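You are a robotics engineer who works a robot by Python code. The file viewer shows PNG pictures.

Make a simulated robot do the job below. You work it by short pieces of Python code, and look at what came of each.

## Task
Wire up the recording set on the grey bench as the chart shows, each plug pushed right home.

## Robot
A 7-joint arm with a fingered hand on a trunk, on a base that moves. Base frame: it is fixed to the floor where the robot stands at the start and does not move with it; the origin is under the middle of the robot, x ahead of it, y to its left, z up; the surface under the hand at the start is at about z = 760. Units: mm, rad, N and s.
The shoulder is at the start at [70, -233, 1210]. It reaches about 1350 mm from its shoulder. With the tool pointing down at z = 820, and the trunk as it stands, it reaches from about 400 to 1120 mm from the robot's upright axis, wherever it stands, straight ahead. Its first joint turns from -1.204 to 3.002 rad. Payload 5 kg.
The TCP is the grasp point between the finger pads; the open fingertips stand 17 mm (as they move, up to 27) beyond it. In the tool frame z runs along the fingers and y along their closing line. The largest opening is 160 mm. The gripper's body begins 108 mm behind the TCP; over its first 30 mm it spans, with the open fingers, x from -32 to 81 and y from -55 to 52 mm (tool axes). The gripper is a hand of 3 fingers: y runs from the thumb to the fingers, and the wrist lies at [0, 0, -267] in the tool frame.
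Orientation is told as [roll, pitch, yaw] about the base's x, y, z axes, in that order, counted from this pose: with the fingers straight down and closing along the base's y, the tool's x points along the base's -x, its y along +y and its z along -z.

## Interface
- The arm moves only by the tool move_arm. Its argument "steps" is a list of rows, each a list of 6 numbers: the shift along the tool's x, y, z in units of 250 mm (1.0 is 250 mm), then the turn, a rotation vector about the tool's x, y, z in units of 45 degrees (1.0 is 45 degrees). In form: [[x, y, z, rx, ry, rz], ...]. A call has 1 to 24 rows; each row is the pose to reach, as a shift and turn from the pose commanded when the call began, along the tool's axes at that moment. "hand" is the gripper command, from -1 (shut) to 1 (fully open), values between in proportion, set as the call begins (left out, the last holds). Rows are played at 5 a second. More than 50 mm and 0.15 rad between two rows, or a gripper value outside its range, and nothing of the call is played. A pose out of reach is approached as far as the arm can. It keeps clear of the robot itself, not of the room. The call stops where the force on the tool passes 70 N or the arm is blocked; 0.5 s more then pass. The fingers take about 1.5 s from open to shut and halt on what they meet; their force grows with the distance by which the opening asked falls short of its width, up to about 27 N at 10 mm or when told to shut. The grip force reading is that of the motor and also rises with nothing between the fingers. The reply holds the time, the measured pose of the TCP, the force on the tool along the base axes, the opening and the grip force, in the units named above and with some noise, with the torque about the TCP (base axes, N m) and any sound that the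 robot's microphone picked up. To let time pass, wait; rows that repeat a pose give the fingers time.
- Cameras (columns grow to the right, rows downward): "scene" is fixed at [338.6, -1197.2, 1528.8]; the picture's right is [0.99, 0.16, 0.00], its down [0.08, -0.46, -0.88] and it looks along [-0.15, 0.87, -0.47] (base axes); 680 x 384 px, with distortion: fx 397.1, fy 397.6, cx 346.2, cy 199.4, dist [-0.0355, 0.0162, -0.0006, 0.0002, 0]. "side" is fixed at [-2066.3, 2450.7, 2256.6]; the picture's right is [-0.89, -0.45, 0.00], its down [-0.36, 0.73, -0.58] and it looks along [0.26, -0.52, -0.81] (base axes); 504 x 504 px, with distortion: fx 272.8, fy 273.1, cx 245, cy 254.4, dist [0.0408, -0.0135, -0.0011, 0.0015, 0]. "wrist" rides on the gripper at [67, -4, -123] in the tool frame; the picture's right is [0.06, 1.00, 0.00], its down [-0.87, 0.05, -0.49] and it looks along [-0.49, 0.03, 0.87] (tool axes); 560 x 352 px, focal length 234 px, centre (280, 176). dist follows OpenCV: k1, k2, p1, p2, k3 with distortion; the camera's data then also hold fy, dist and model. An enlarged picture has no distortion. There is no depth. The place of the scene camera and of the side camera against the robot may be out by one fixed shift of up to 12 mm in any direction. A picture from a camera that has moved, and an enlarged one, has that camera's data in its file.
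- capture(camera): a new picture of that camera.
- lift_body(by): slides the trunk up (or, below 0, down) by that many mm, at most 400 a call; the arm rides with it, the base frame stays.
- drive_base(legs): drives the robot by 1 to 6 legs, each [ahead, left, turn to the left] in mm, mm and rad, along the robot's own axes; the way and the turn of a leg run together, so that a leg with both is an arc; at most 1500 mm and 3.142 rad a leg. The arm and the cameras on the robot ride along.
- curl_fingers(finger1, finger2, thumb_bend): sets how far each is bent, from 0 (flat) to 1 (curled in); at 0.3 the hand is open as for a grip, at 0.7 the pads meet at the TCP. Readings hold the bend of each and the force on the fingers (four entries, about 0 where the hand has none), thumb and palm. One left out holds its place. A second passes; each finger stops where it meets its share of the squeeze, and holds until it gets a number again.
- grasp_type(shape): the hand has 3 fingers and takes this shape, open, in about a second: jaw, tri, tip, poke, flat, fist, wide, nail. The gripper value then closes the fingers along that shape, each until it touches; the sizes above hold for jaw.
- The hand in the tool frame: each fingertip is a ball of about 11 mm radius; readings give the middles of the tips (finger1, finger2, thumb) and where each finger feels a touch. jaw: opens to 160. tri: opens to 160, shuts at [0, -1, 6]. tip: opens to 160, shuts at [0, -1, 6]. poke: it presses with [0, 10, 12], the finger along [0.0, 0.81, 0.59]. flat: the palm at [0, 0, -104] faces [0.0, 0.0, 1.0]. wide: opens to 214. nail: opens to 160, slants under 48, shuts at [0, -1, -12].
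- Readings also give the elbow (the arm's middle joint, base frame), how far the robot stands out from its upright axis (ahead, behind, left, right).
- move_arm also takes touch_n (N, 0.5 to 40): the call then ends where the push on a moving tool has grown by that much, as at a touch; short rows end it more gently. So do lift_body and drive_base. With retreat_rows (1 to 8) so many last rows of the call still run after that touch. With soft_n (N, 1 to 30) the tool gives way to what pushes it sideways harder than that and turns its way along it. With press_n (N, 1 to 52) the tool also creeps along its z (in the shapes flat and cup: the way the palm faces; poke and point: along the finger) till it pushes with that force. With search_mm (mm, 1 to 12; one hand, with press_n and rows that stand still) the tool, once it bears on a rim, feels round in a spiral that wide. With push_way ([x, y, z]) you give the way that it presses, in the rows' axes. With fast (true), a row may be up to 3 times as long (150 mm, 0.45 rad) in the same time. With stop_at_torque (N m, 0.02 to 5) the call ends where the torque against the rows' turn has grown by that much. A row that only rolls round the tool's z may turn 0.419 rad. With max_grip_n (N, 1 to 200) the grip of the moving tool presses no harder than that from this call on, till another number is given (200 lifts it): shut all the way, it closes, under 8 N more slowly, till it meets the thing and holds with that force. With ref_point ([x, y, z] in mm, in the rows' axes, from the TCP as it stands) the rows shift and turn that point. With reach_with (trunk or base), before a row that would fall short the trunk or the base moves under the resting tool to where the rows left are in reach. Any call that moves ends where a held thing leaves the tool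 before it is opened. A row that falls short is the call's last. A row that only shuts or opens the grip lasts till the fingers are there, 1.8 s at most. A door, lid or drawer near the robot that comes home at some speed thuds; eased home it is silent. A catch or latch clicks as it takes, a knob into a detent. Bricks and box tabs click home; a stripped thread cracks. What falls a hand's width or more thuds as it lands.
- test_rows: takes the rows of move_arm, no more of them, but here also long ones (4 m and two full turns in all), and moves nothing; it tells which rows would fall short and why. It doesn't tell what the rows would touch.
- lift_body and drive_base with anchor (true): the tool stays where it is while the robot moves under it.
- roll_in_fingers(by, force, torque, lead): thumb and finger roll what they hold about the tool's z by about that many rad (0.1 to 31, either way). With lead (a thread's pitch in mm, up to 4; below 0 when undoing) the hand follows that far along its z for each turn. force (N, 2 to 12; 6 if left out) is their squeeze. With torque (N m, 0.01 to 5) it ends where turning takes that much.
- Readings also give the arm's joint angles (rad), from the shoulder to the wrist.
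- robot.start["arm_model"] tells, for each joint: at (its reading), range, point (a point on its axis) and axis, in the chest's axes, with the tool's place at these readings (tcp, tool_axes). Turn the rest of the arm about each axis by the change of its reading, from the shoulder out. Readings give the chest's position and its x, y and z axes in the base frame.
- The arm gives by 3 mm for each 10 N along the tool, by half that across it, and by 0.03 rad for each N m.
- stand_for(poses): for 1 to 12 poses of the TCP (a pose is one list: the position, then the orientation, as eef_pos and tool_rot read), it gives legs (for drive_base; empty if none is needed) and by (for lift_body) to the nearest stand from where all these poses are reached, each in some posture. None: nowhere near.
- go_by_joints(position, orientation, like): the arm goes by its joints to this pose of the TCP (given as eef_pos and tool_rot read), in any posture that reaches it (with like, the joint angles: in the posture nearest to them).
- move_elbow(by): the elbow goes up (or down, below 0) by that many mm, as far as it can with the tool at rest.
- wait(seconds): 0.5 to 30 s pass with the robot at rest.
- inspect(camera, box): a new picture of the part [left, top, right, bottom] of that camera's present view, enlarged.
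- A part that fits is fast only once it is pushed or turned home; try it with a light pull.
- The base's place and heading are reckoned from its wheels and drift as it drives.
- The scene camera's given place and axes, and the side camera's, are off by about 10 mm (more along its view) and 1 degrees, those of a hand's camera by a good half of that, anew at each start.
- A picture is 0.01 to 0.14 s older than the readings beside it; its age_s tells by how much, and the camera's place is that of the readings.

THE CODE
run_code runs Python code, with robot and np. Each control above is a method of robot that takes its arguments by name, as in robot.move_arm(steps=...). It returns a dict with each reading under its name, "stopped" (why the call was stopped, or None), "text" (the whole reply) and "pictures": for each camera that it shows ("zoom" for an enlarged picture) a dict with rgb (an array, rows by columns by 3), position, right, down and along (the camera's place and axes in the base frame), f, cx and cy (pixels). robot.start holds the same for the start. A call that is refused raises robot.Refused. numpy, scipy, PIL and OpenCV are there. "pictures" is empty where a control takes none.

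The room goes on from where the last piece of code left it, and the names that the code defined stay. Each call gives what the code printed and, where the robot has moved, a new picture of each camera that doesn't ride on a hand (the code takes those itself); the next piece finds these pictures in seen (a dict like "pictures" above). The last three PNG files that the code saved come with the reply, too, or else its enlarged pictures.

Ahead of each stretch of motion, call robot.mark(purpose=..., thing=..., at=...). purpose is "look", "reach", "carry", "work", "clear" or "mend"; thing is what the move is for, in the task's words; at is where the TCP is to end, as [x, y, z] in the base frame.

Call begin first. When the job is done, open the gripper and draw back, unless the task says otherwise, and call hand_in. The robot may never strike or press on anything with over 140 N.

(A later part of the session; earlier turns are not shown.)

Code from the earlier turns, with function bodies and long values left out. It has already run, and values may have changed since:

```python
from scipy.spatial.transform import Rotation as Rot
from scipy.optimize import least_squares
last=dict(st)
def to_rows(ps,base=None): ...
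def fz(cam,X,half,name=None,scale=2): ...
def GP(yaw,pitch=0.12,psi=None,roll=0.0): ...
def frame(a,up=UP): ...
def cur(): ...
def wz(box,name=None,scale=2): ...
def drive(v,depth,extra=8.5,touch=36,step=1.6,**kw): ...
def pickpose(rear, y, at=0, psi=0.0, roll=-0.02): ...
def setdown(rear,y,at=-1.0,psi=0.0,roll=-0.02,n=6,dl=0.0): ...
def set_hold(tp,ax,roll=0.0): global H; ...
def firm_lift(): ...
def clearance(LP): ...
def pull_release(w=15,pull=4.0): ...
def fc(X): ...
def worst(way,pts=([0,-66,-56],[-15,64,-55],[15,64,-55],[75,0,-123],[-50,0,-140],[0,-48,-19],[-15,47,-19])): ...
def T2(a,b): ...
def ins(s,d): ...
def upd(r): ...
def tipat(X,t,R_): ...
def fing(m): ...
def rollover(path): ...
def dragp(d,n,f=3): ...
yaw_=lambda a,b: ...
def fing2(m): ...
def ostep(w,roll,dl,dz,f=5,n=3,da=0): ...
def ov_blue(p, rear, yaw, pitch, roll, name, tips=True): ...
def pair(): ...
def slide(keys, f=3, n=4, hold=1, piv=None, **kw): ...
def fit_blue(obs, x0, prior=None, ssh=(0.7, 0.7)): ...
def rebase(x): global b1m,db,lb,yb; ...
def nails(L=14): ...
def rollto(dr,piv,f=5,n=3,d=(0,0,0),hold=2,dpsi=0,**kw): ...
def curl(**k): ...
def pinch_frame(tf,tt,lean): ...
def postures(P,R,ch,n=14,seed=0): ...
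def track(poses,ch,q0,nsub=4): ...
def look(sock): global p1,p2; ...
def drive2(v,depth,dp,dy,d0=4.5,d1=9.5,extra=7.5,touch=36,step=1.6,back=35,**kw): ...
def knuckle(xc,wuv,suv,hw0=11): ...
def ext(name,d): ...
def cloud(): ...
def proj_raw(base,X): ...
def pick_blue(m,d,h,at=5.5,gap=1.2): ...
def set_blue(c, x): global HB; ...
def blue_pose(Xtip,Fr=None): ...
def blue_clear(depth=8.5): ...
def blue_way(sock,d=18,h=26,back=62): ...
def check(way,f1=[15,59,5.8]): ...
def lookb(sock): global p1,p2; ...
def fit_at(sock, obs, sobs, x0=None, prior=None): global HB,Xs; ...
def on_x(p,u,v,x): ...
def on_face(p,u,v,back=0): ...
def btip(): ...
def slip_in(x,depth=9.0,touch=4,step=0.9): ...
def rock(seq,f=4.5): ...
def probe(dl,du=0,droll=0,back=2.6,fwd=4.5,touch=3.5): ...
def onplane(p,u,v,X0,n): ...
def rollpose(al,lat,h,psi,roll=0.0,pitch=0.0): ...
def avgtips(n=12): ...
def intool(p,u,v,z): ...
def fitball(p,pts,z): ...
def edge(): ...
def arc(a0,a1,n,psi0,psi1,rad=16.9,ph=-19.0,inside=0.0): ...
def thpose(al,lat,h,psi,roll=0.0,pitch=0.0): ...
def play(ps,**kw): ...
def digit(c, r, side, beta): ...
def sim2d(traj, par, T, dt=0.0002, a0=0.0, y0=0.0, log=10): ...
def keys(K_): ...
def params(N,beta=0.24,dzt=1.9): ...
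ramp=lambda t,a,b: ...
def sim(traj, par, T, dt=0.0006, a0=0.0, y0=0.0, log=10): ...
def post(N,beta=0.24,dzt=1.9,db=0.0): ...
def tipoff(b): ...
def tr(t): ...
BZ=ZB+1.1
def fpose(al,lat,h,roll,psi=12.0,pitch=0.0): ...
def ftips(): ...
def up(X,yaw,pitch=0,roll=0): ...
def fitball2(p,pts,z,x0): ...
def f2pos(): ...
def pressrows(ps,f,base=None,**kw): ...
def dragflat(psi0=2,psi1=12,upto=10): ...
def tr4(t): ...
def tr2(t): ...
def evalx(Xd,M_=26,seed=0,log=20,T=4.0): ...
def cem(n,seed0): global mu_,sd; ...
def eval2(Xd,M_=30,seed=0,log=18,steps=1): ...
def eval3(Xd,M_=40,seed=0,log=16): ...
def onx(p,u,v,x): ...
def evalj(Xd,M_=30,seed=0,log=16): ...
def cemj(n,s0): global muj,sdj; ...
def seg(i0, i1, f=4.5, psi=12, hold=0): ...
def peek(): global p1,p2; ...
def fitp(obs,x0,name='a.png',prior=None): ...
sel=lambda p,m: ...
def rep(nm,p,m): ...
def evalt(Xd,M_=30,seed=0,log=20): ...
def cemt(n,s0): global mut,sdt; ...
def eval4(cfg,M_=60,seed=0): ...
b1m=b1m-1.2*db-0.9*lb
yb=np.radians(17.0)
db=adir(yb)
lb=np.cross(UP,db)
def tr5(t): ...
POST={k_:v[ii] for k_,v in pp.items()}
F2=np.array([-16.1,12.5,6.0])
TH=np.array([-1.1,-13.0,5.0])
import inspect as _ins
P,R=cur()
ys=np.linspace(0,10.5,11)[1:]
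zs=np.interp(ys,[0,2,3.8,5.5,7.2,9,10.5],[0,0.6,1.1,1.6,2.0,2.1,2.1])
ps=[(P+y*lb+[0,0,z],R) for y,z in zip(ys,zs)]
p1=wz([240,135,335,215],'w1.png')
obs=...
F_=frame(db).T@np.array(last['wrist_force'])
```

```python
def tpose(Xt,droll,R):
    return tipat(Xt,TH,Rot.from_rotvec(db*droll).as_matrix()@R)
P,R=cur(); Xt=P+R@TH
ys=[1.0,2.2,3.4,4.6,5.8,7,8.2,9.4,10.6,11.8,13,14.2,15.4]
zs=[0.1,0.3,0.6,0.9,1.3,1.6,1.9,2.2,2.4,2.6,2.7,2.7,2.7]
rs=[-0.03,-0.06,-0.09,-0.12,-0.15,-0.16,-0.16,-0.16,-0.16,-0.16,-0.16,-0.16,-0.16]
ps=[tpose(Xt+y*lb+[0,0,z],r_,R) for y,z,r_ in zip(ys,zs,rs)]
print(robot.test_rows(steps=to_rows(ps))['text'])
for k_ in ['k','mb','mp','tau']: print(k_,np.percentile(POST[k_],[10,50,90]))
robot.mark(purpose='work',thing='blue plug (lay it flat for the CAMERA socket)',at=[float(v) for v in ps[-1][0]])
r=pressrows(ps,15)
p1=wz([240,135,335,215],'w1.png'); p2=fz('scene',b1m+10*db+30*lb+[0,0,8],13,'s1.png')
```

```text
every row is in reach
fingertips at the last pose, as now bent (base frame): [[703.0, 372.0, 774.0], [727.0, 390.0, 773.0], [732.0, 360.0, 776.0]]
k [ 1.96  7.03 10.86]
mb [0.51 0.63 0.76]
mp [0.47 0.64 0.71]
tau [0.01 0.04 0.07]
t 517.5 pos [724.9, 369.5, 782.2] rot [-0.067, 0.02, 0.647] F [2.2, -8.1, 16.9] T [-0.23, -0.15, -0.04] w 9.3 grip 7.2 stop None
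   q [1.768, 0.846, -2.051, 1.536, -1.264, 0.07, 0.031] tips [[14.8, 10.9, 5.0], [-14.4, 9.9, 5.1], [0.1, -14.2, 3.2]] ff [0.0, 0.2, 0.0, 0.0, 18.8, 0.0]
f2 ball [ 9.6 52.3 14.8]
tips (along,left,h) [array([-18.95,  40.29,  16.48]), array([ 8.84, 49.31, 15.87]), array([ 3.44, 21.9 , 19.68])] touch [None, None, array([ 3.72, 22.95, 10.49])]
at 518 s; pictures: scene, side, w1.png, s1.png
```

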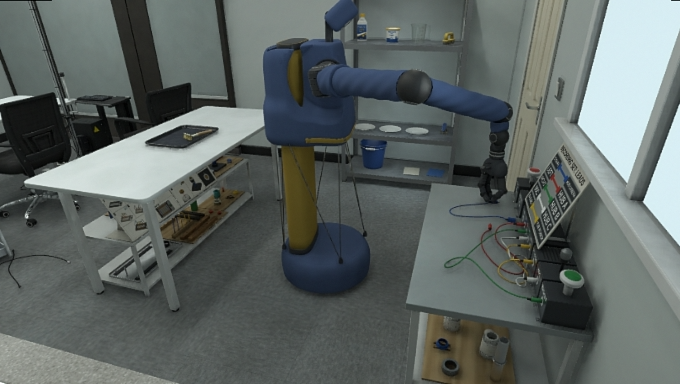

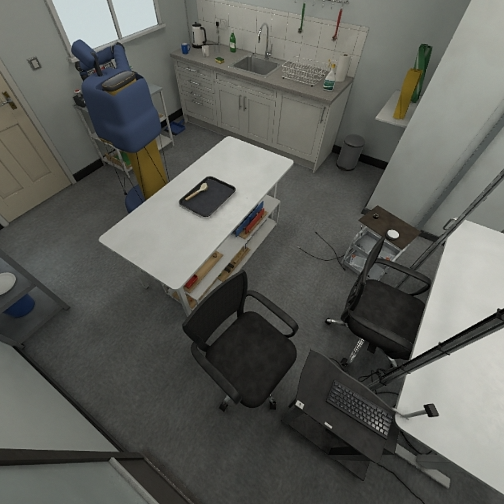

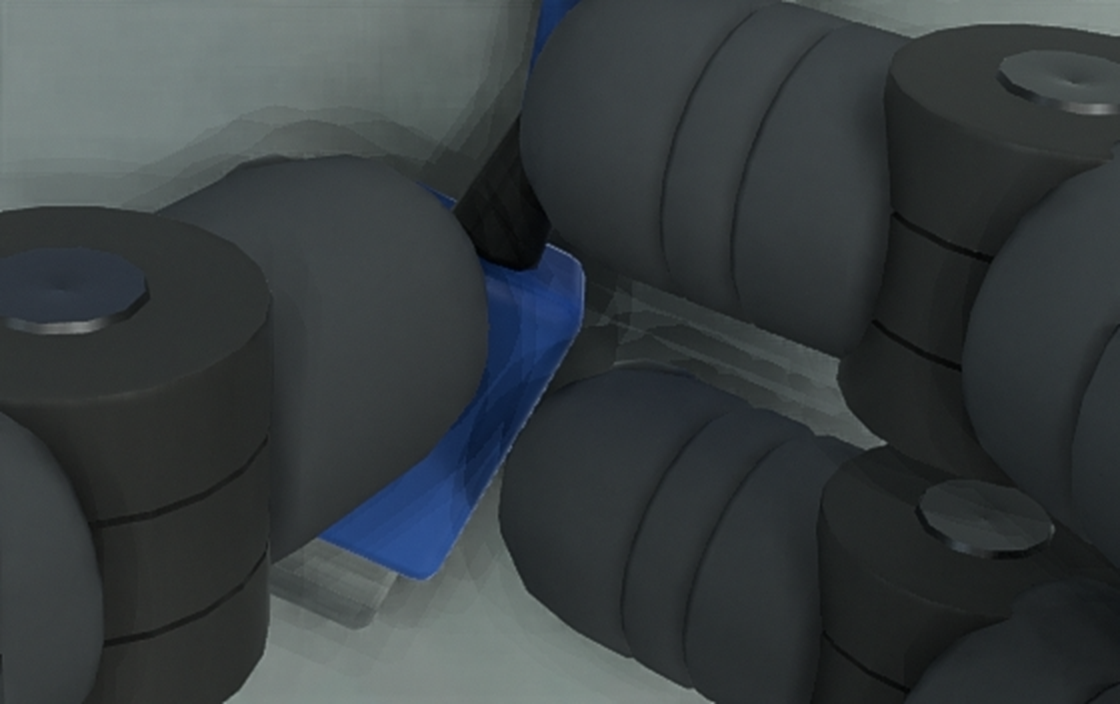

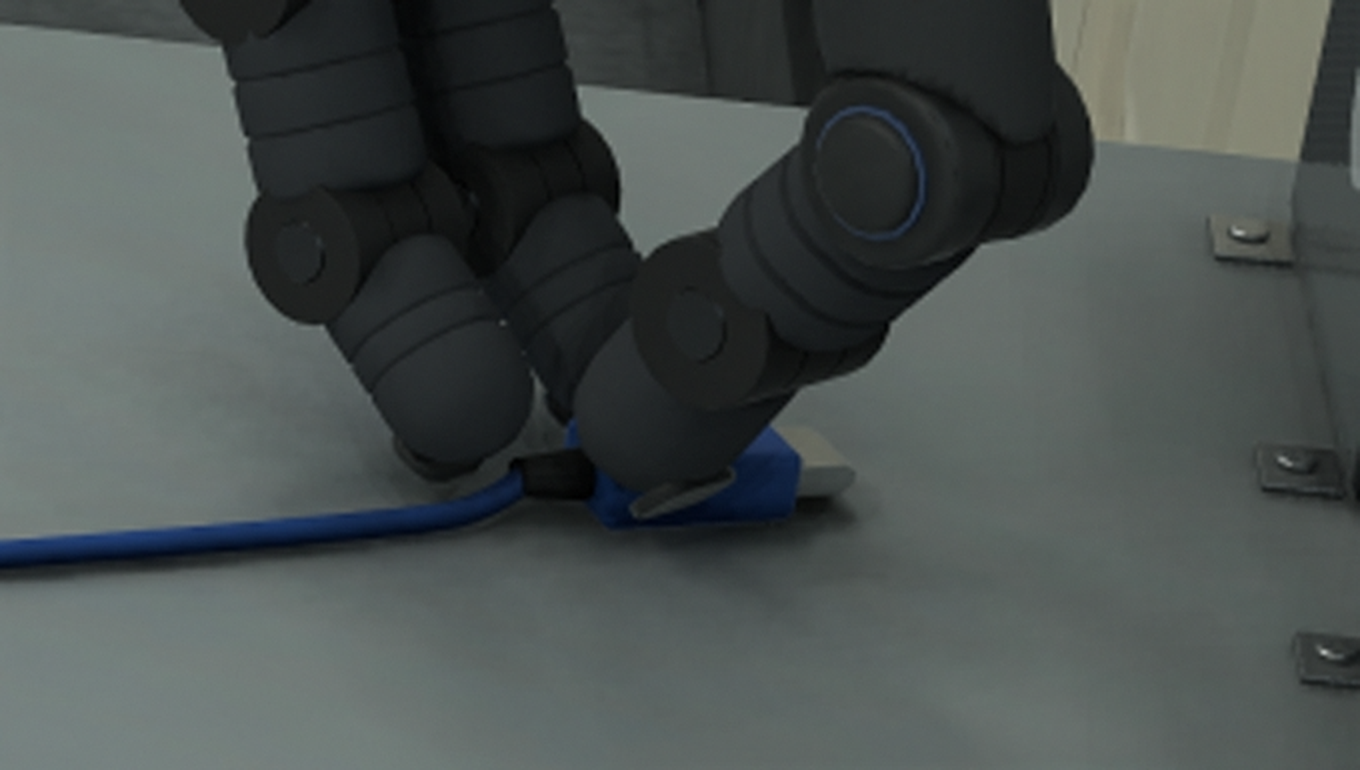

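```python
obs=[(p1,430,584,(27.5,8,5)),(p1,589,308,(0,8,5)),(p1,583,256,(0,8,-5)),(p1,366,633,(36.5,6.5,2.25))]
c,x,Fp=fitp(obs,[0,30,-3,yb,0,0.0],prior={2:(-3,0.7),4:(0,0.03),5:(0,0.15)})
F_=frame(db).T@np.array(last['wrist_force']); print(F_, last['bend'],last['touch'])
p3=wz([170,60,420,260],'w2.png')
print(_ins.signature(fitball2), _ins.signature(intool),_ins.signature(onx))
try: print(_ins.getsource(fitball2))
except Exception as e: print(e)
```

```text
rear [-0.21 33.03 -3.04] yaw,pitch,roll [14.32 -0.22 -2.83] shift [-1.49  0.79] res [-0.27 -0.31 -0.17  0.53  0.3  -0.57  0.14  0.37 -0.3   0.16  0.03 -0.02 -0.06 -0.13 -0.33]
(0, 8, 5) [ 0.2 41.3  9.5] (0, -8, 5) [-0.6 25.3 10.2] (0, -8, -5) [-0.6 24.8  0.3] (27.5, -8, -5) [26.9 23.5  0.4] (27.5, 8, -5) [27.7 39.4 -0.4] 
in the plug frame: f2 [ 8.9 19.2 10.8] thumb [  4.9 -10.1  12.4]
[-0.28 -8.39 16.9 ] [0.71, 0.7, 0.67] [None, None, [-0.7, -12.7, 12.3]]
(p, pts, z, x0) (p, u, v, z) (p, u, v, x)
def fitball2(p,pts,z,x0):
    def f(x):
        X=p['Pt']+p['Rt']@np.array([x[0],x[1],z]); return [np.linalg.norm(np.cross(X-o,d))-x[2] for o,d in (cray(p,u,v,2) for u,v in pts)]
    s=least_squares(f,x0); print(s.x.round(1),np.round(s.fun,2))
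at 518 s; pictures: a.png, w2.png
```

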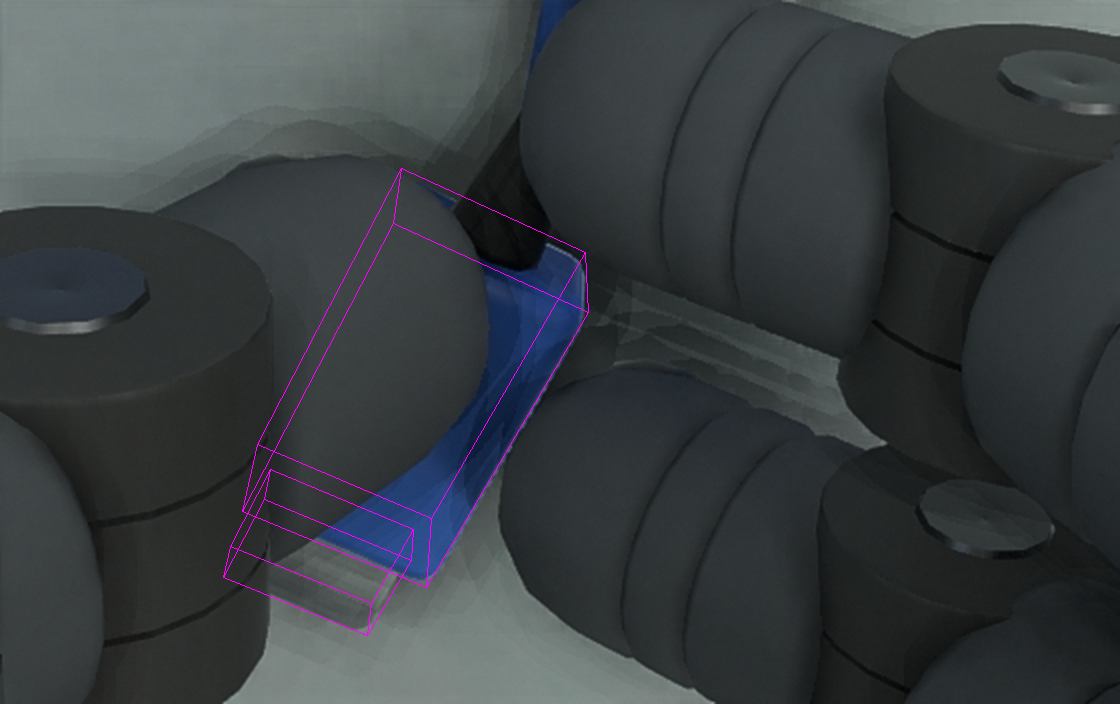

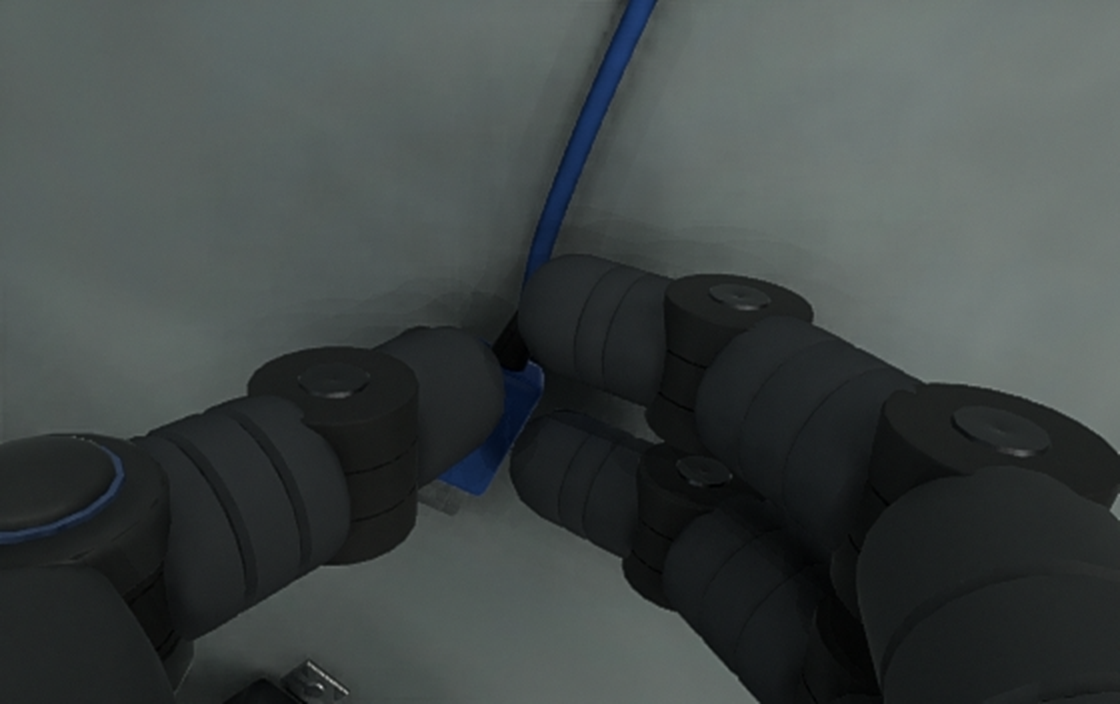

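```python
rebase(x); print(b1m,np.degrees(yb))
def avg_read(n=8):
    T_=[];C_=[];F_=[];ff=[]
    for i in range(n):
        r=robot.capture(camera='wrist')
        if 'fingertips' not in r: print(r.keys()); return
        T_.append(r['fingertips']); C_.append([t if t is not None else [np.nan]*3 for t in r['touch']]); F_.append(r['wrist_force']); ff.append(r['finger forces'])
    P,R=cur(); o=np.array([b1m[0],b1m[1],BZ]); M=frame(db).T
    T_=np.array(T_); C_=np.array(C_,float)
    print('tips tool',T_.mean(0).round(1).tolist(),'sd',T_.std(0).mean().round(2))
    print('tips',[(M@(P+R@t-o)).round(1).tolist() for t in T_.mean(0)])
    print('touch',[(M@(P+R@np.nanmean(C_[:,k],0)-o)).round(1).tolist() if np.isfinite(C_[:,k]).any() else None for k in range(3)])
    print('F',(M@np.mean(F_,0)).round(1),'ff',np.mean(ff,0).round(1))
    return T_.mean(0)
Tm=avg_read()
P,R=cur(); Cn=b1m-8*lb+4*db; Cn[2]=BZ+10
def about(Cn,a,P,R,sh=np.zeros(3)):
    Q=Rot.from_rotvec(db*a).as_matrix(); return (Cn+Q@(P-Cn)+sh,Q@R)
ps=[about(Cn,a,P,R) for a in np.linspace(0,0.5,13)[1:]]
print(robot.test_rows(steps=to_rows(ps))['text'])
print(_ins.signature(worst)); print(worst([ps[5],ps[-1]]))
```

```text
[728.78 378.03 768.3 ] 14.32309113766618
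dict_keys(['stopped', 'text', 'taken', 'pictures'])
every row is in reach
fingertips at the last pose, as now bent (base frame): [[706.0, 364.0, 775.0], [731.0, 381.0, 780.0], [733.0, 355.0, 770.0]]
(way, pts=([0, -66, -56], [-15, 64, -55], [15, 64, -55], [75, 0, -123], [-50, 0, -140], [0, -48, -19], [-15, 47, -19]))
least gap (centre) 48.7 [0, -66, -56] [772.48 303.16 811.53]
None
at 518 s; pictures: scene, side
```

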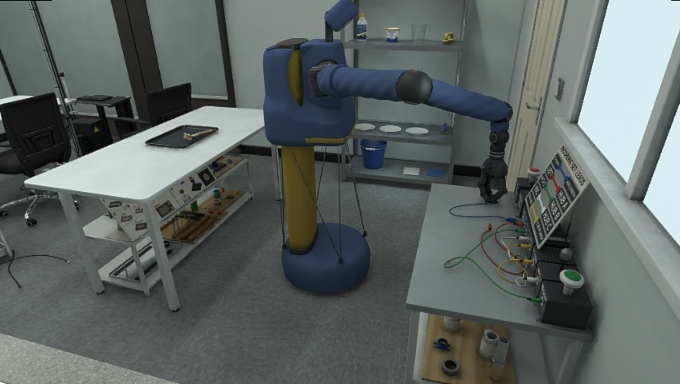

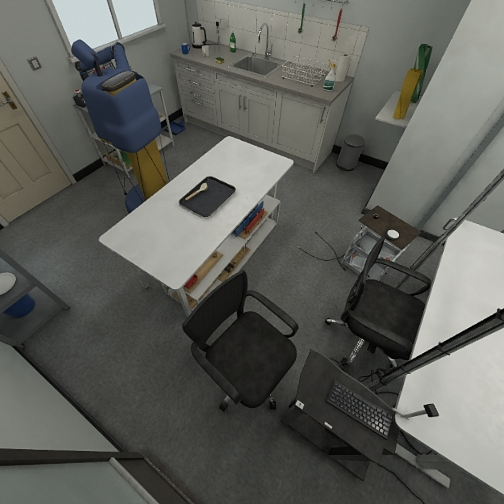

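```python
P,R=cur()
aa=0.45*(1-np.cos(np.linspace(0,np.pi,13)[1:]))/2
ps=[about(Cn,a,P,R) for a in aa]
robot.mark(purpose='work',thing='blue plug (hold it flat and get the fingers on both edges)',at=[float(v) for v in ps[-1][0]])
r=pressrows(ps,17)
p1=wz([240,135,335,215],'w1.png'); p2=fz('scene',b1m+10*db+[0,0,8],13,'s1.png')
print(frame(db).T@np.array(last['wrist_force']),last['bend'])
```

```text
t 520.3 pos [725.3, 364.3, 780.2] rot [0.358, -0.149, 0.614] F [3.9, -5.4, 13.7] T [-0.03, -0.07, -0.01] w 6.7 grip 5.9 stop None
   q [1.674, 0.909, -1.963, 1.309, -1.211, 0.515, -0.211] tips [[14.9, 10.7, 5.8], [-15.2, 11.7, 6.1], [0.2, -7.8, 1.0]] ff [3.5, 2.8, 0.0, 0.0, 15.3, 0.0]
f2 ball [ 8.9 16.1 22.2]
tips (along,left,h) [array([-19.05,   3.56,  17.21]), array([ 8.4 , 15.1 , 21.74]), array([ 1.57, -8.94, 17.45])] touch [array([-12.5 ,   7.41,   7.05]), array([ 2.92, 15.62,  9.51]), array([ 3.98, -1.75, 10.35])]
[ 2.44 -6.2  13.7 ] [0.7, 0.69, 0.72]
at 520 s; pictures: scene, side, w1.png, s1.png
```

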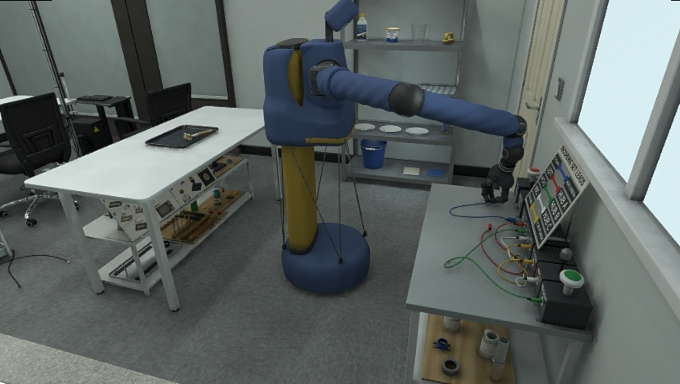

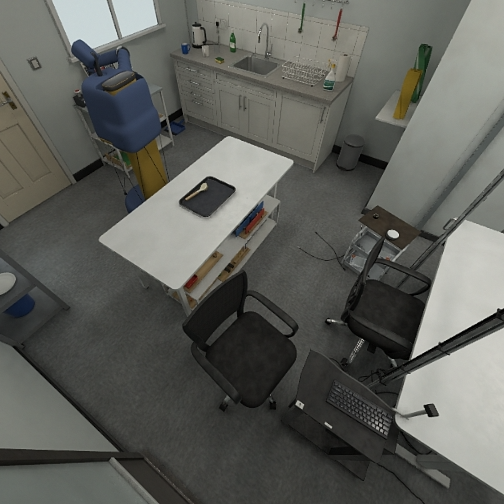

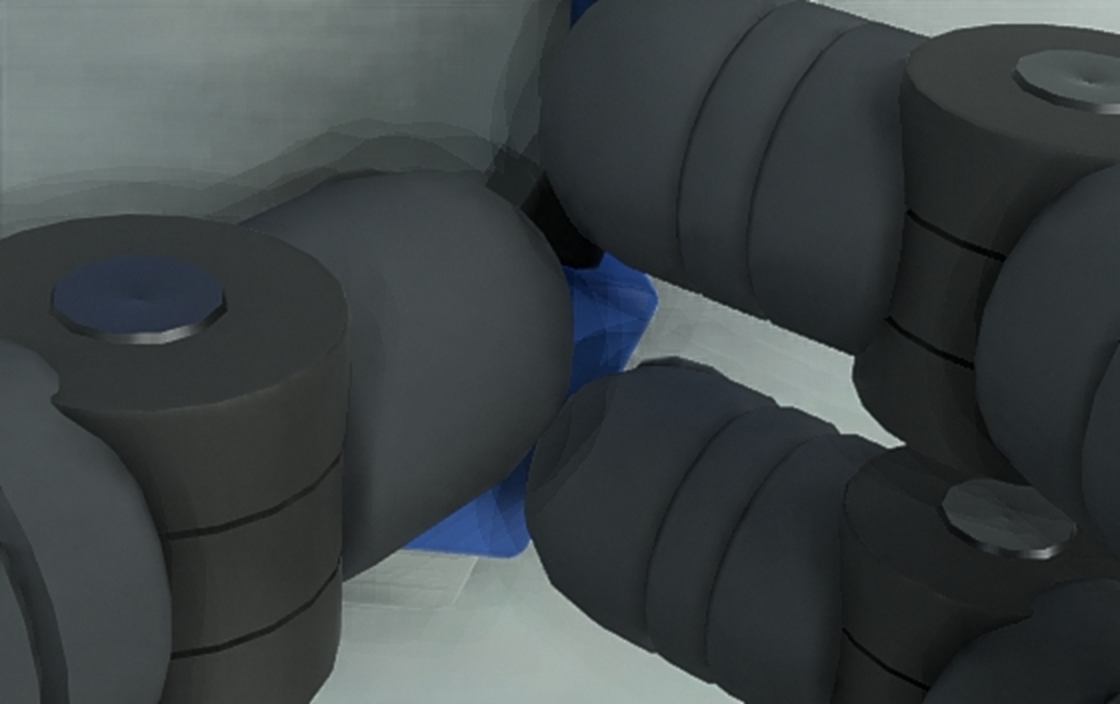

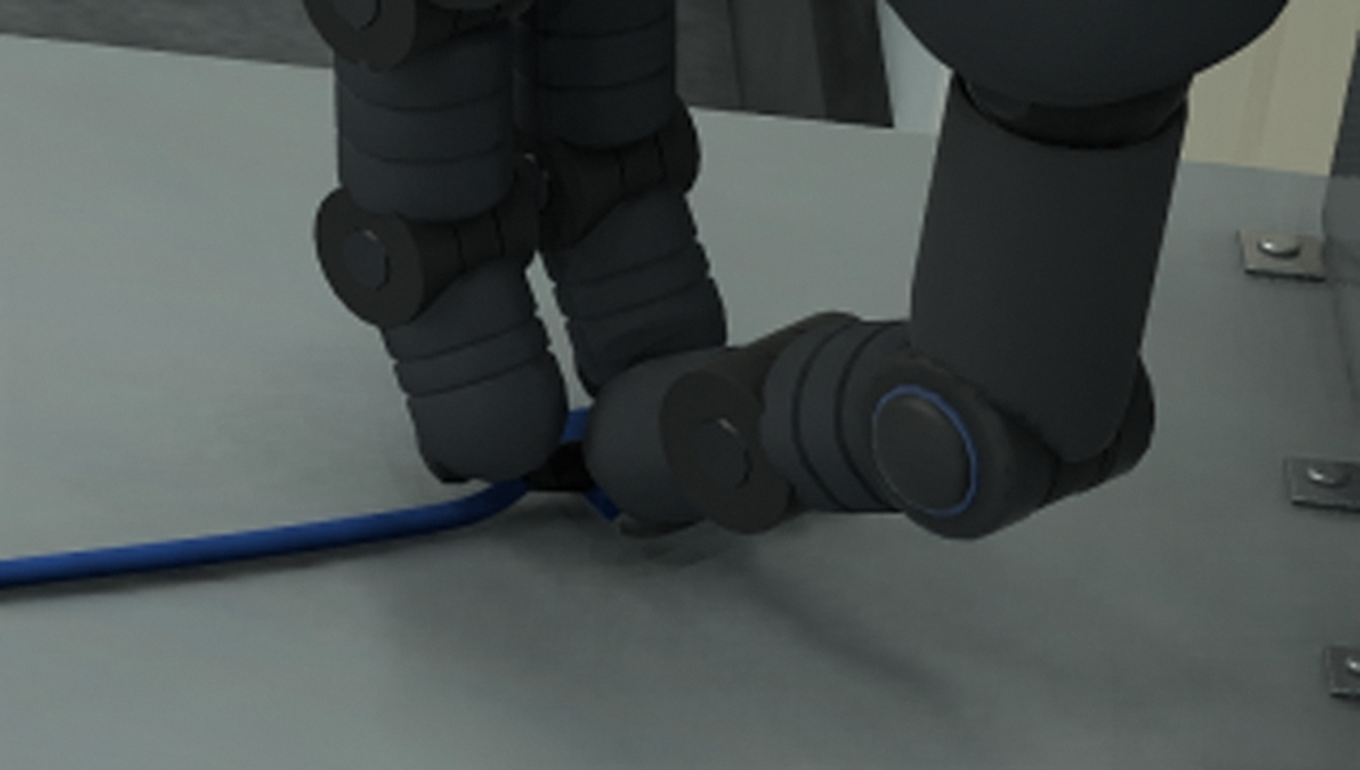

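```python
obs=[(p1,523,560,(27.5,8,5)),(p1,662,300,(0,8,5)),(p1,457,604,(36.5,6.5,2.25))]
c,x,Fp=fitp(obs,[0,6,-3,yb,0,0.0],prior={2:(-3,0.5),4:(0,0.03),5:(0,0.1)})
p3=wz([262,150,322,212],'w2.png')
p4=fz('side',b1m+10*db+[0,0,8],14,'s2.png')
```

```text
rear [-0.67  7.86 -3.05] yaw,pitch,roll [18.75  1.6   0.1 ] shift [-1.49  0.79] res [-0.01 -0.52  0.1  -0.35 -0.05  0.93 -0.3   0.16  0.03 -0.02 -0.11  0.93  0.02]
(0, 8, 5) [-1.1 15.8  9.9] (0, -8, 5) [ 0.1 -0.1  9.8] (0, -8, -5) [-0.2 -0.1 -0.2] (27.5, -8, -5) [27.2  2.  -0.9] (27.5, 8, -5) [26.  18.  -0.9] 
in the plug frame: f2 [ 9.7  7.5 17.7] thumb [  3.7 -19.7   7.4]
at 520 s; pictures: a.png, w2.png, s2.png
```

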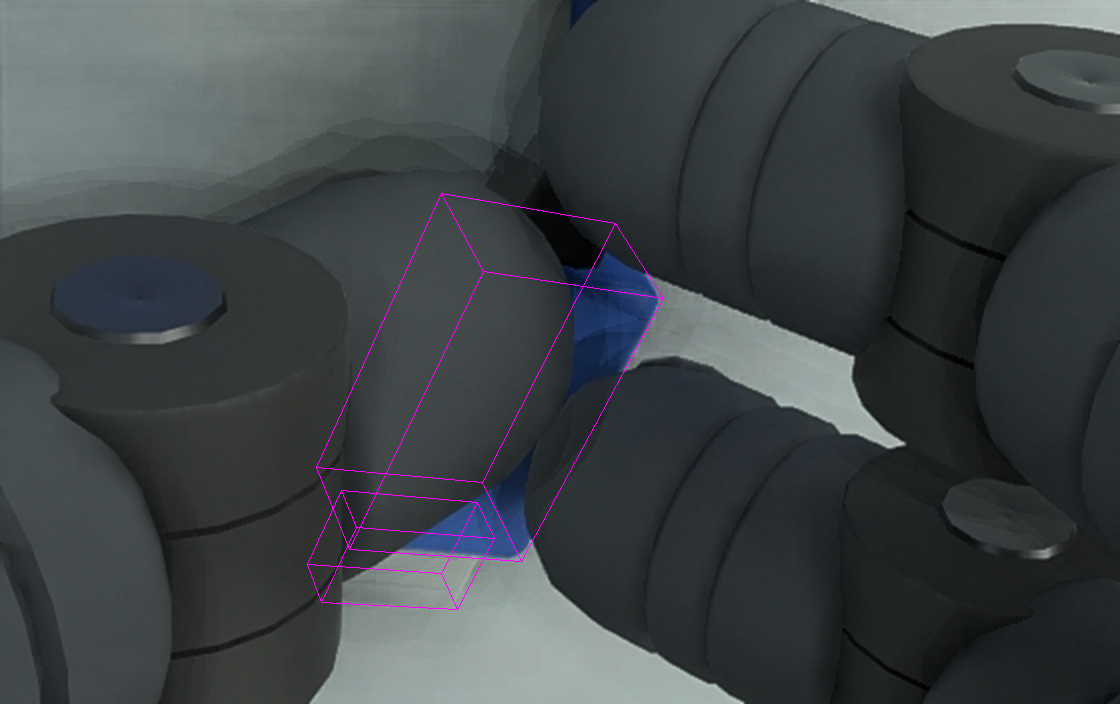

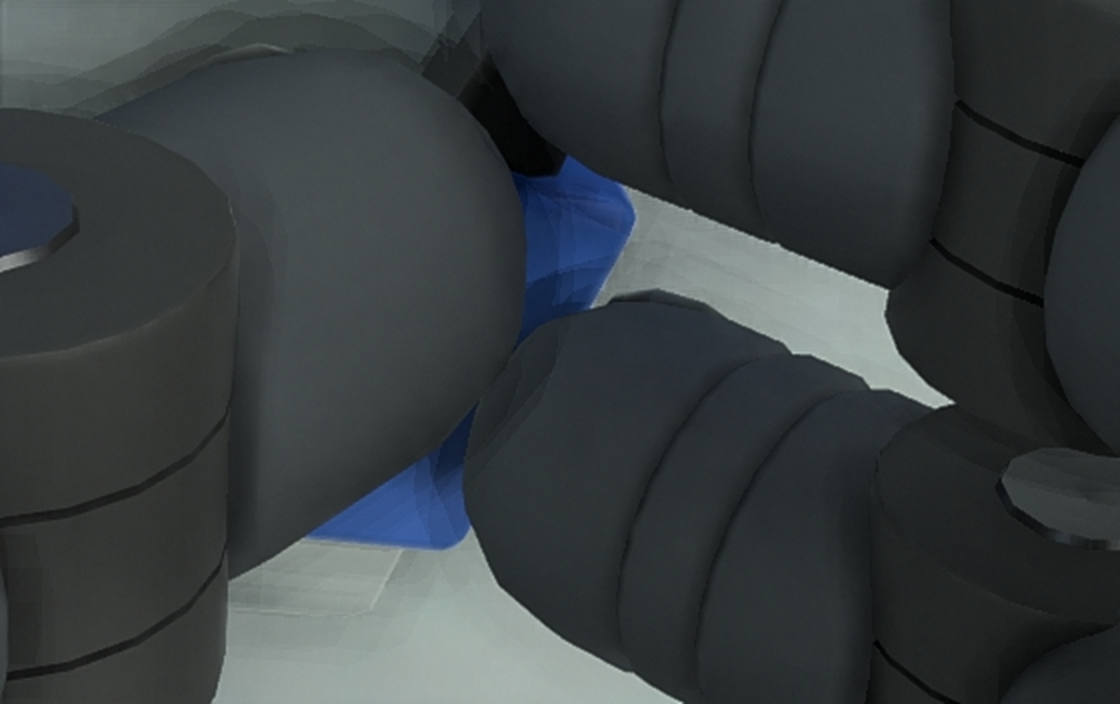

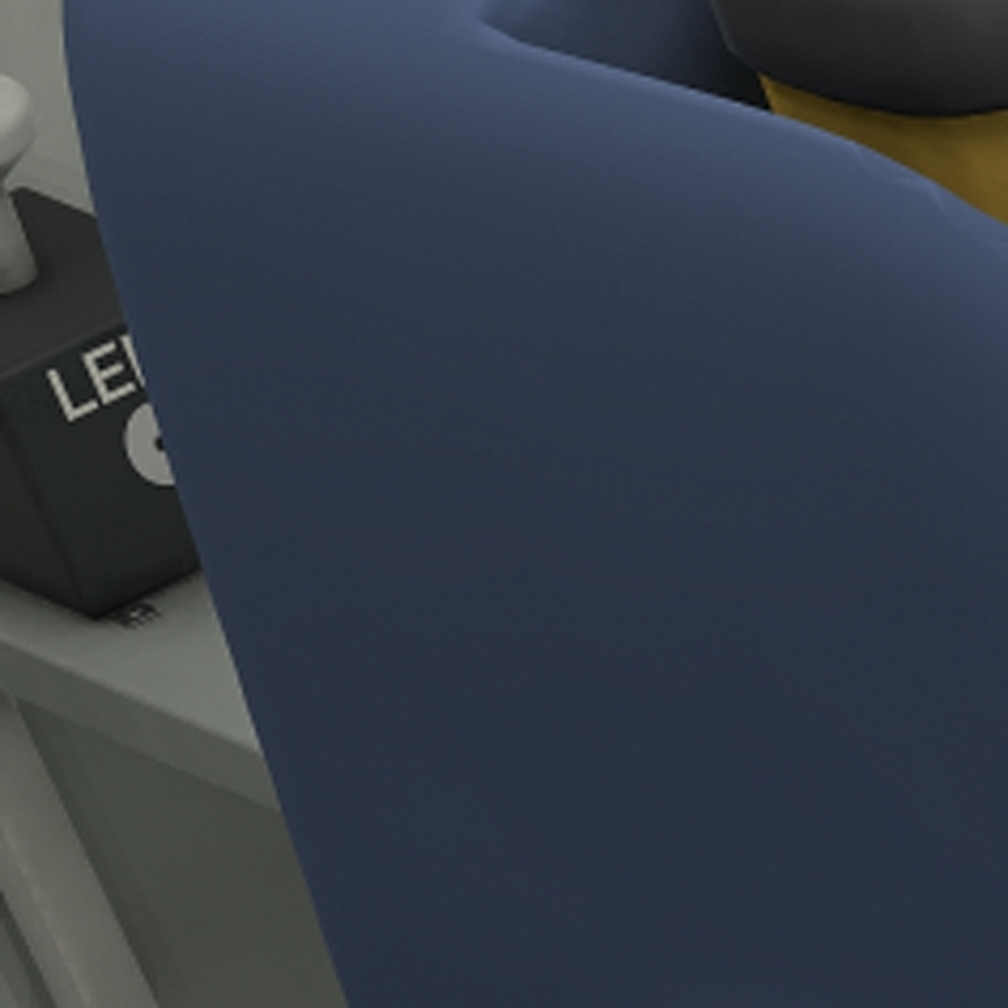

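```python
x_=x.copy(); rebase(x_); print(b1m,np.degrees(yb))
def handang():
    P,R=cur()
    s=least_squares(lambda v:Rot.from_matrix(GP(yb,v[0],psi=v[1],roll=v[2])@R.T).as_rotvec(),[0,0.3,0.1]); 
    print('lean-back %.3f psi %.1f roll %.3f'%(s.x[0],np.degrees(s.x[1]),s.x[2])); return s.x
ha=handang(); v0=f2pos(); ftips()
P,R=cur(); o=np.array([b1m[0],b1m[1],BZ]); M=frame(db).T
print('thumb unloaded',(M@(P+R@TH-o)).round(1))
ps=[]
for s_ in (1-np.cos(np.linspace(0,np.pi,12)[1:]))/2:
    ps.append(fpose(v0[0]+0.6*s_,v0[1]+(13.0-v0[1])*s_,v0[2]+(17.0-v0[2])*s_,ha[2]+(0.05-ha[2])*s_,psi=np.degrees(ha[1]),pitch=ha[0]*(1-s_)))
for Pq,Rq in ps[1::3]: print((M@(Pq+Rq@TH-o)).round(1),(M@(Pq+Rq@F2-o)).round(1),(M@(Pq+Rq@np.array([13.9,12.5,6])-o)).round(1))
print(robot.test_rows(steps=to_rows(ps))['text'])
```

```text
[726.18 385.47 768.3 ] 18.749053312485593
lean-back 0.035 psi 18.3 roll 0.384
f2 ball [10.2  7.4 22.2]
tips (along,left,h) [array([-18.65,  -2.87,  17.21]), array([ 9.6 ,  6.52, 21.74]), array([  0.94, -16.93,  17.45])] touch [array([-11.83,   0.47,   7.05]), array([4.18, 7.46, 9.51]), array([ 3.89, -9.94, 10.35])]
thumb unloaded [  3.9 -19.7  12.1]
[  4.  -19.5  12.5] [10.2  7.9 21.8] [-18.2  -0.6  17.7]
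[  4.2 -18.5  14. ] [10.5  9.8 20. ] [-18.    0.8  17.2]
[  4.5 -16.8  15.8] [10.7 12.  17.9] [-17.8   2.7  16.7]
[  4.6 -15.9  16.6] [10.8 13.  17. ] [-17.7   3.6  16.5]
every row is in reach
fingertips at the last pose, as now bent (base frame): [[704.0, 372.0, 771.0], [728.0, 391.0, 770.0], [728.0, 366.0, 774.0]]
at 520 s; pictures: scene, side
```

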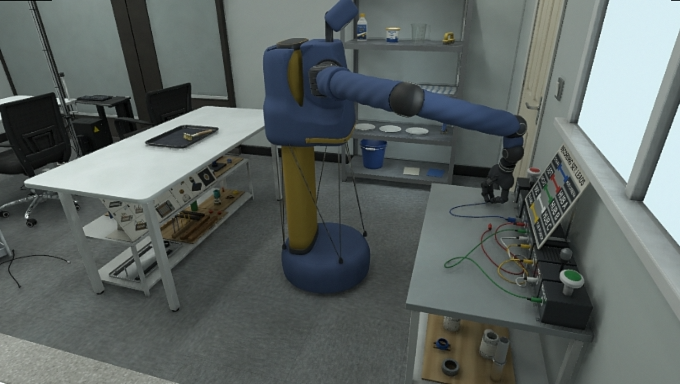

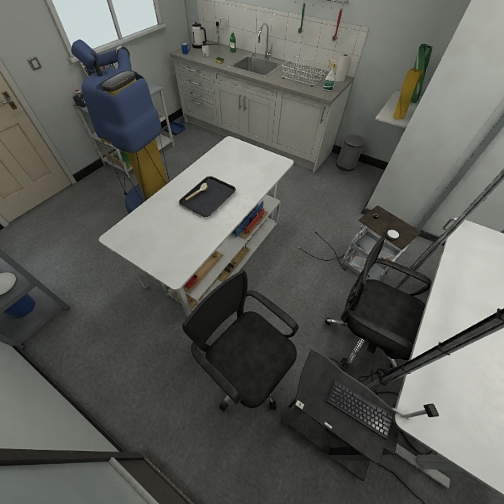

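```python
ps=[]
for s_ in (1-np.cos(np.linspace(0,np.pi,12)[1:]))/2:
    ps.append(fpose(v0[0]+0.6*s_,v0[1]+(12.4-v0[1])*s_,v0[2]+(17.0-v0[2])*s_,ha[2]+(0.05-ha[2])*s_,psi=np.degrees(ha[1]),pitch=ha[0]*(1-s_)))
robot.mark(purpose='work',thing='blue plug (hold it flat and get the fingers on both edges)',at=[float(v) for v in ps[-1][0]])
r=pressrows(ps,14)
p1=wz([240,135,335,215],'w1.png'); p2=fz('scene',b1m+10*db+[0,0,8],13,'s1.png')
print(frame(db).T@np.array(last['wrist_force']),last['bend']); handang()
```

```text
t 523.0 pos [723.9, 371.1, 783.1] rot [0.046, -0.016, 0.646] F [-2.4, -3.1, 16.8] T [0.05, -0.04, 0.03] w 7.0 grip 7.4 stop None
   q [1.737, 0.871, -2.0, 1.484, -1.264, 0.173, -0.037] tips [[14.9, 9.5, 5.3], [-14.7, 11.2, 3.9], [-0.3, -10.6, 2.7]] ff [1.4, 9.7, 0.0, 0.0, 10.8, 0.0]
f2 ball [10.3 13.4 18. ]
tips (along,left,h) [array([-18.18,   0.76,  18.06]), array([ 9.39, 11.59, 20.02]), array([  2.56, -13.65,  20.  ])] touch [array([-11.18,  -0.73,   7.29]), array([ 8.06,  6.22, 10.65]), array([  3.02, -11.37,  10.6 ])]
[-3.27 -2.16 16.8 ] [0.71, 0.7, 0.69]
lean-back 0.001 psi 18.3 roll 0.048
at 523 s; pictures: scene, side, w1.png, s1.png
```

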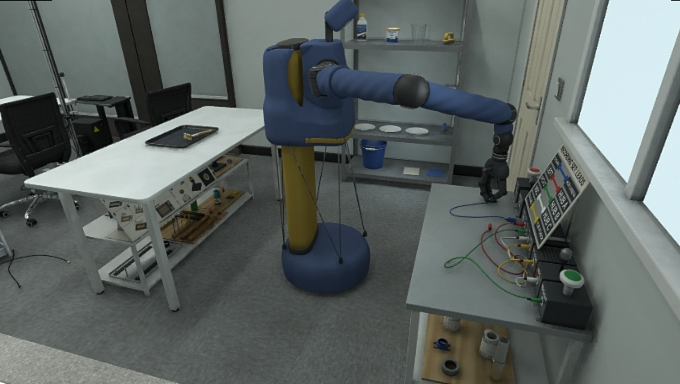

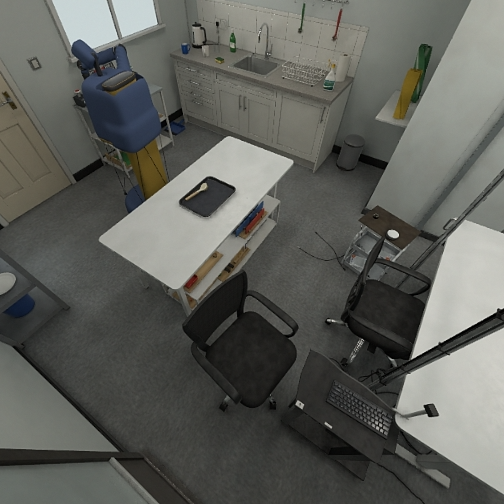

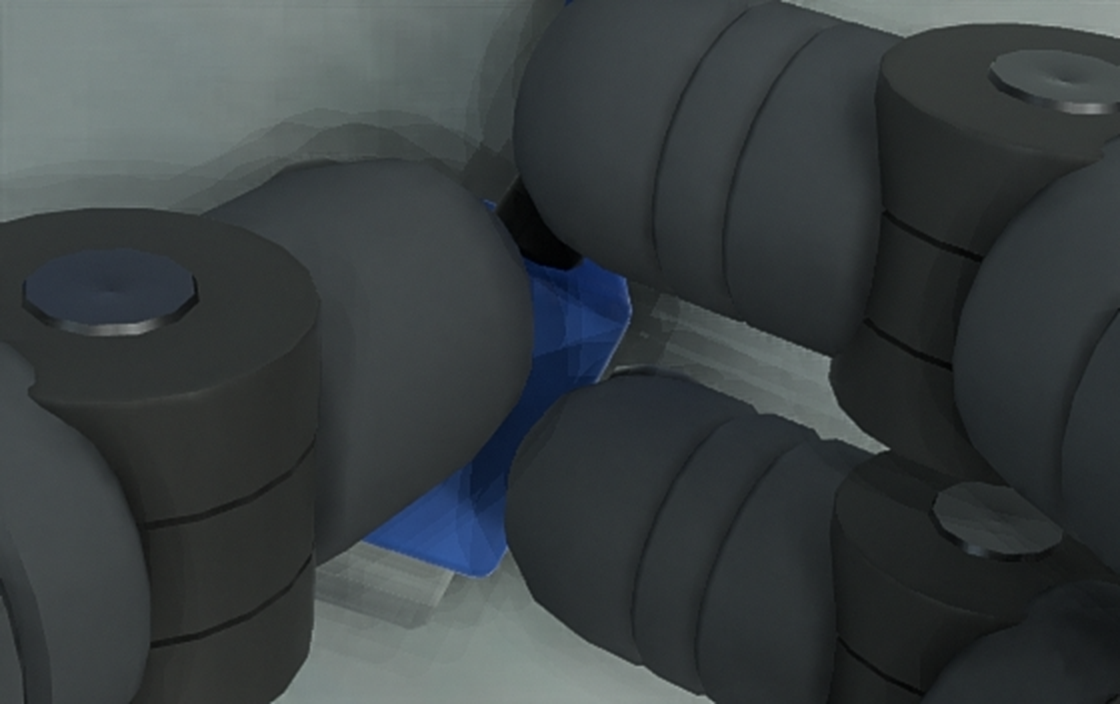

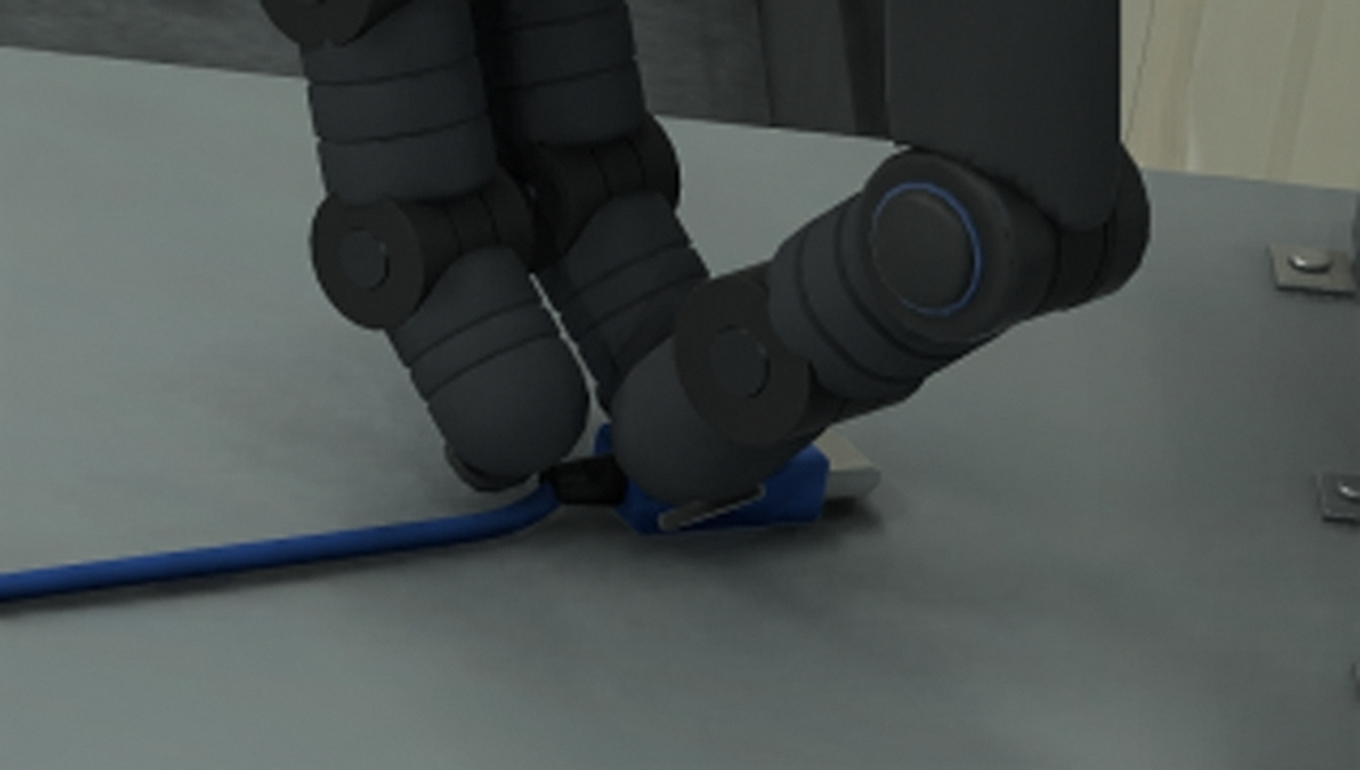

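```python
obs=[(p1,489,579,(27.5,8,5)),(p1,634,315,(0,8,5)),(p1,420,631,(36.5,6.5,2.25))]
c,x,Fp=fitp(obs,[0,0,-3,yb,0,0.0],prior={2:(-3,0.5),4:(0,0.03),5:(0,0.05)})
rebase(x); print(b1m,np.degrees(yb)); handang(); f2pos(); ftips()
```

```text
rear [-0.29 -0.73 -3.05] yaw,pitch,roll [16.04  1.   -0.5 ] shift [-1.49  0.79] res [-0.76  0.17  0.35 -0.44  0.41  0.32 -0.3   0.16  0.03 -0.02 -0.09  0.58 -0.17]
(0, 8, 5) [0.2 7.3 9.8] (0, -8, 5) [-0.6 -8.7  9.9] (0, -8, -5) [-0.8 -8.8 -0.1] (27.5, -8, -5) [ 26.7 -10.1  -0.6] (27.5, 8, -5) [27.5  5.9 -0.7] 
in the plug frame: f2 [ 9.7 14.5 13.4] thumb [  4.8 -14.7  12.7]
[726.14 384.69 768.3 ] 16.043262993108236
lean-back -0.001 psi 21.0 roll 0.048
f2 ball [ 9.9 14.6 18. ]
tips (along,left,h) [array([-17.94,   0.64,  18.06]), array([ 9.08, 12.76, 20.02]), array([  3.46, -12.78,  20.  ])] touch [array([-10.87,  -0.52,   7.29]), array([ 8.01,  7.33, 10.65]), array([  3.81, -10.47,  10.6 ])]
at 523 s; pictures: a.png
```

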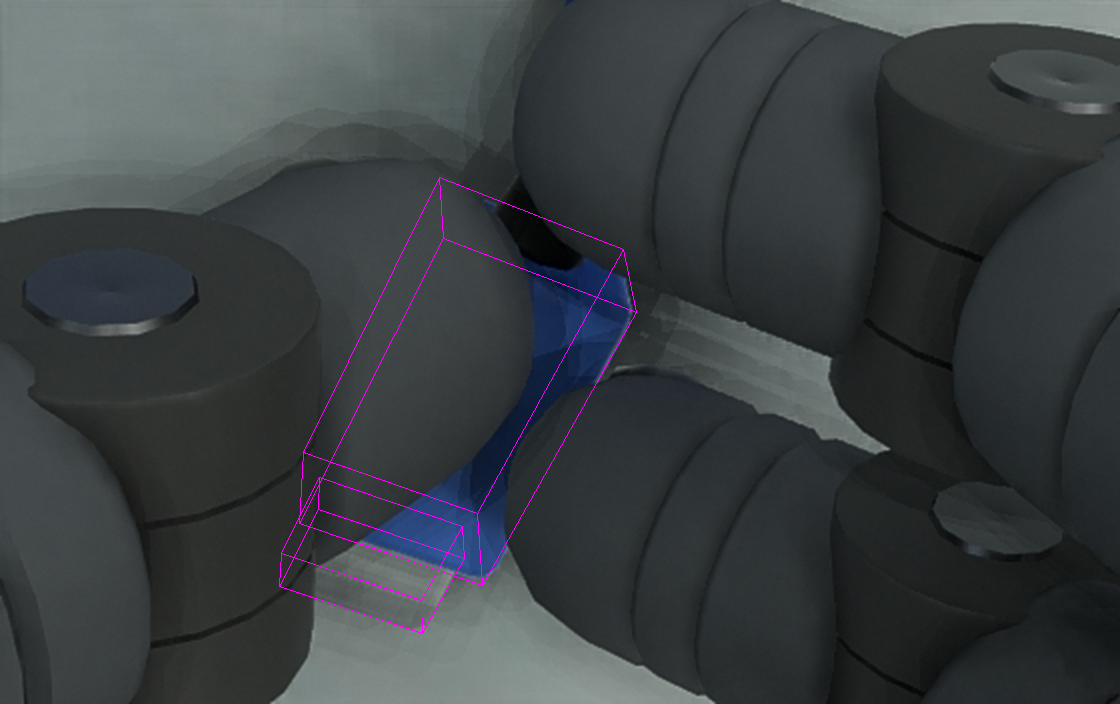

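```python
P,R=cur()
robot.mark(purpose='reach',thing='blue plug (pinch it across its width)',at=[float(v) for v in P+[0,0,-5]])
ps=[(P+0.35*db*k_/3+[0,0,-0.5*k_],R) for k_ in (1,2,3)]
r=pressrows(ps+[ps[-1]]*1,16,hand=7.5/80-1)
p1=wz([240,135,335,215],'w1.png'); p2=fz('scene',b1m+10*db+[0,0,8],13,'s1.png')
print(frame(db).T@np.array(last['wrist_force']),last['bend'])
```

```text
t 524.3 pos [723.9, 371.6, 782.7] rot [0.043, -0.014, 0.645] F [-3.9, -2.1, 17.3] T [-0.15, -0.06, -0.01] w 7.3 grip 0.0 stop None
   q [1.735, 0.867, -2.002, 1.484, -1.265, 0.169, -0.035] tips [[15.0, 14.3, 6.1], [-15.8, 15.6, 7.0], [0.2, -12.0, 2.7]] ff [0.0, 0.0, 0.0, 0.1, 15.4, 0.0]
f2 ball [ 9.9 15.  17.5]
tips (along,left,h) [array([-19.75,   5.56,  17.09]), array([ 8.54, 17.83, 16.66]), array([  3.49, -13.83,  19.58])] touch [None, None, array([ 3.75, -9.19, 11.68])]
[-4.33 -0.94 17.3 ] [0.68, 0.67, 0.73]
at 524 s; pictures: scene, side, w1.png, s1.png
```

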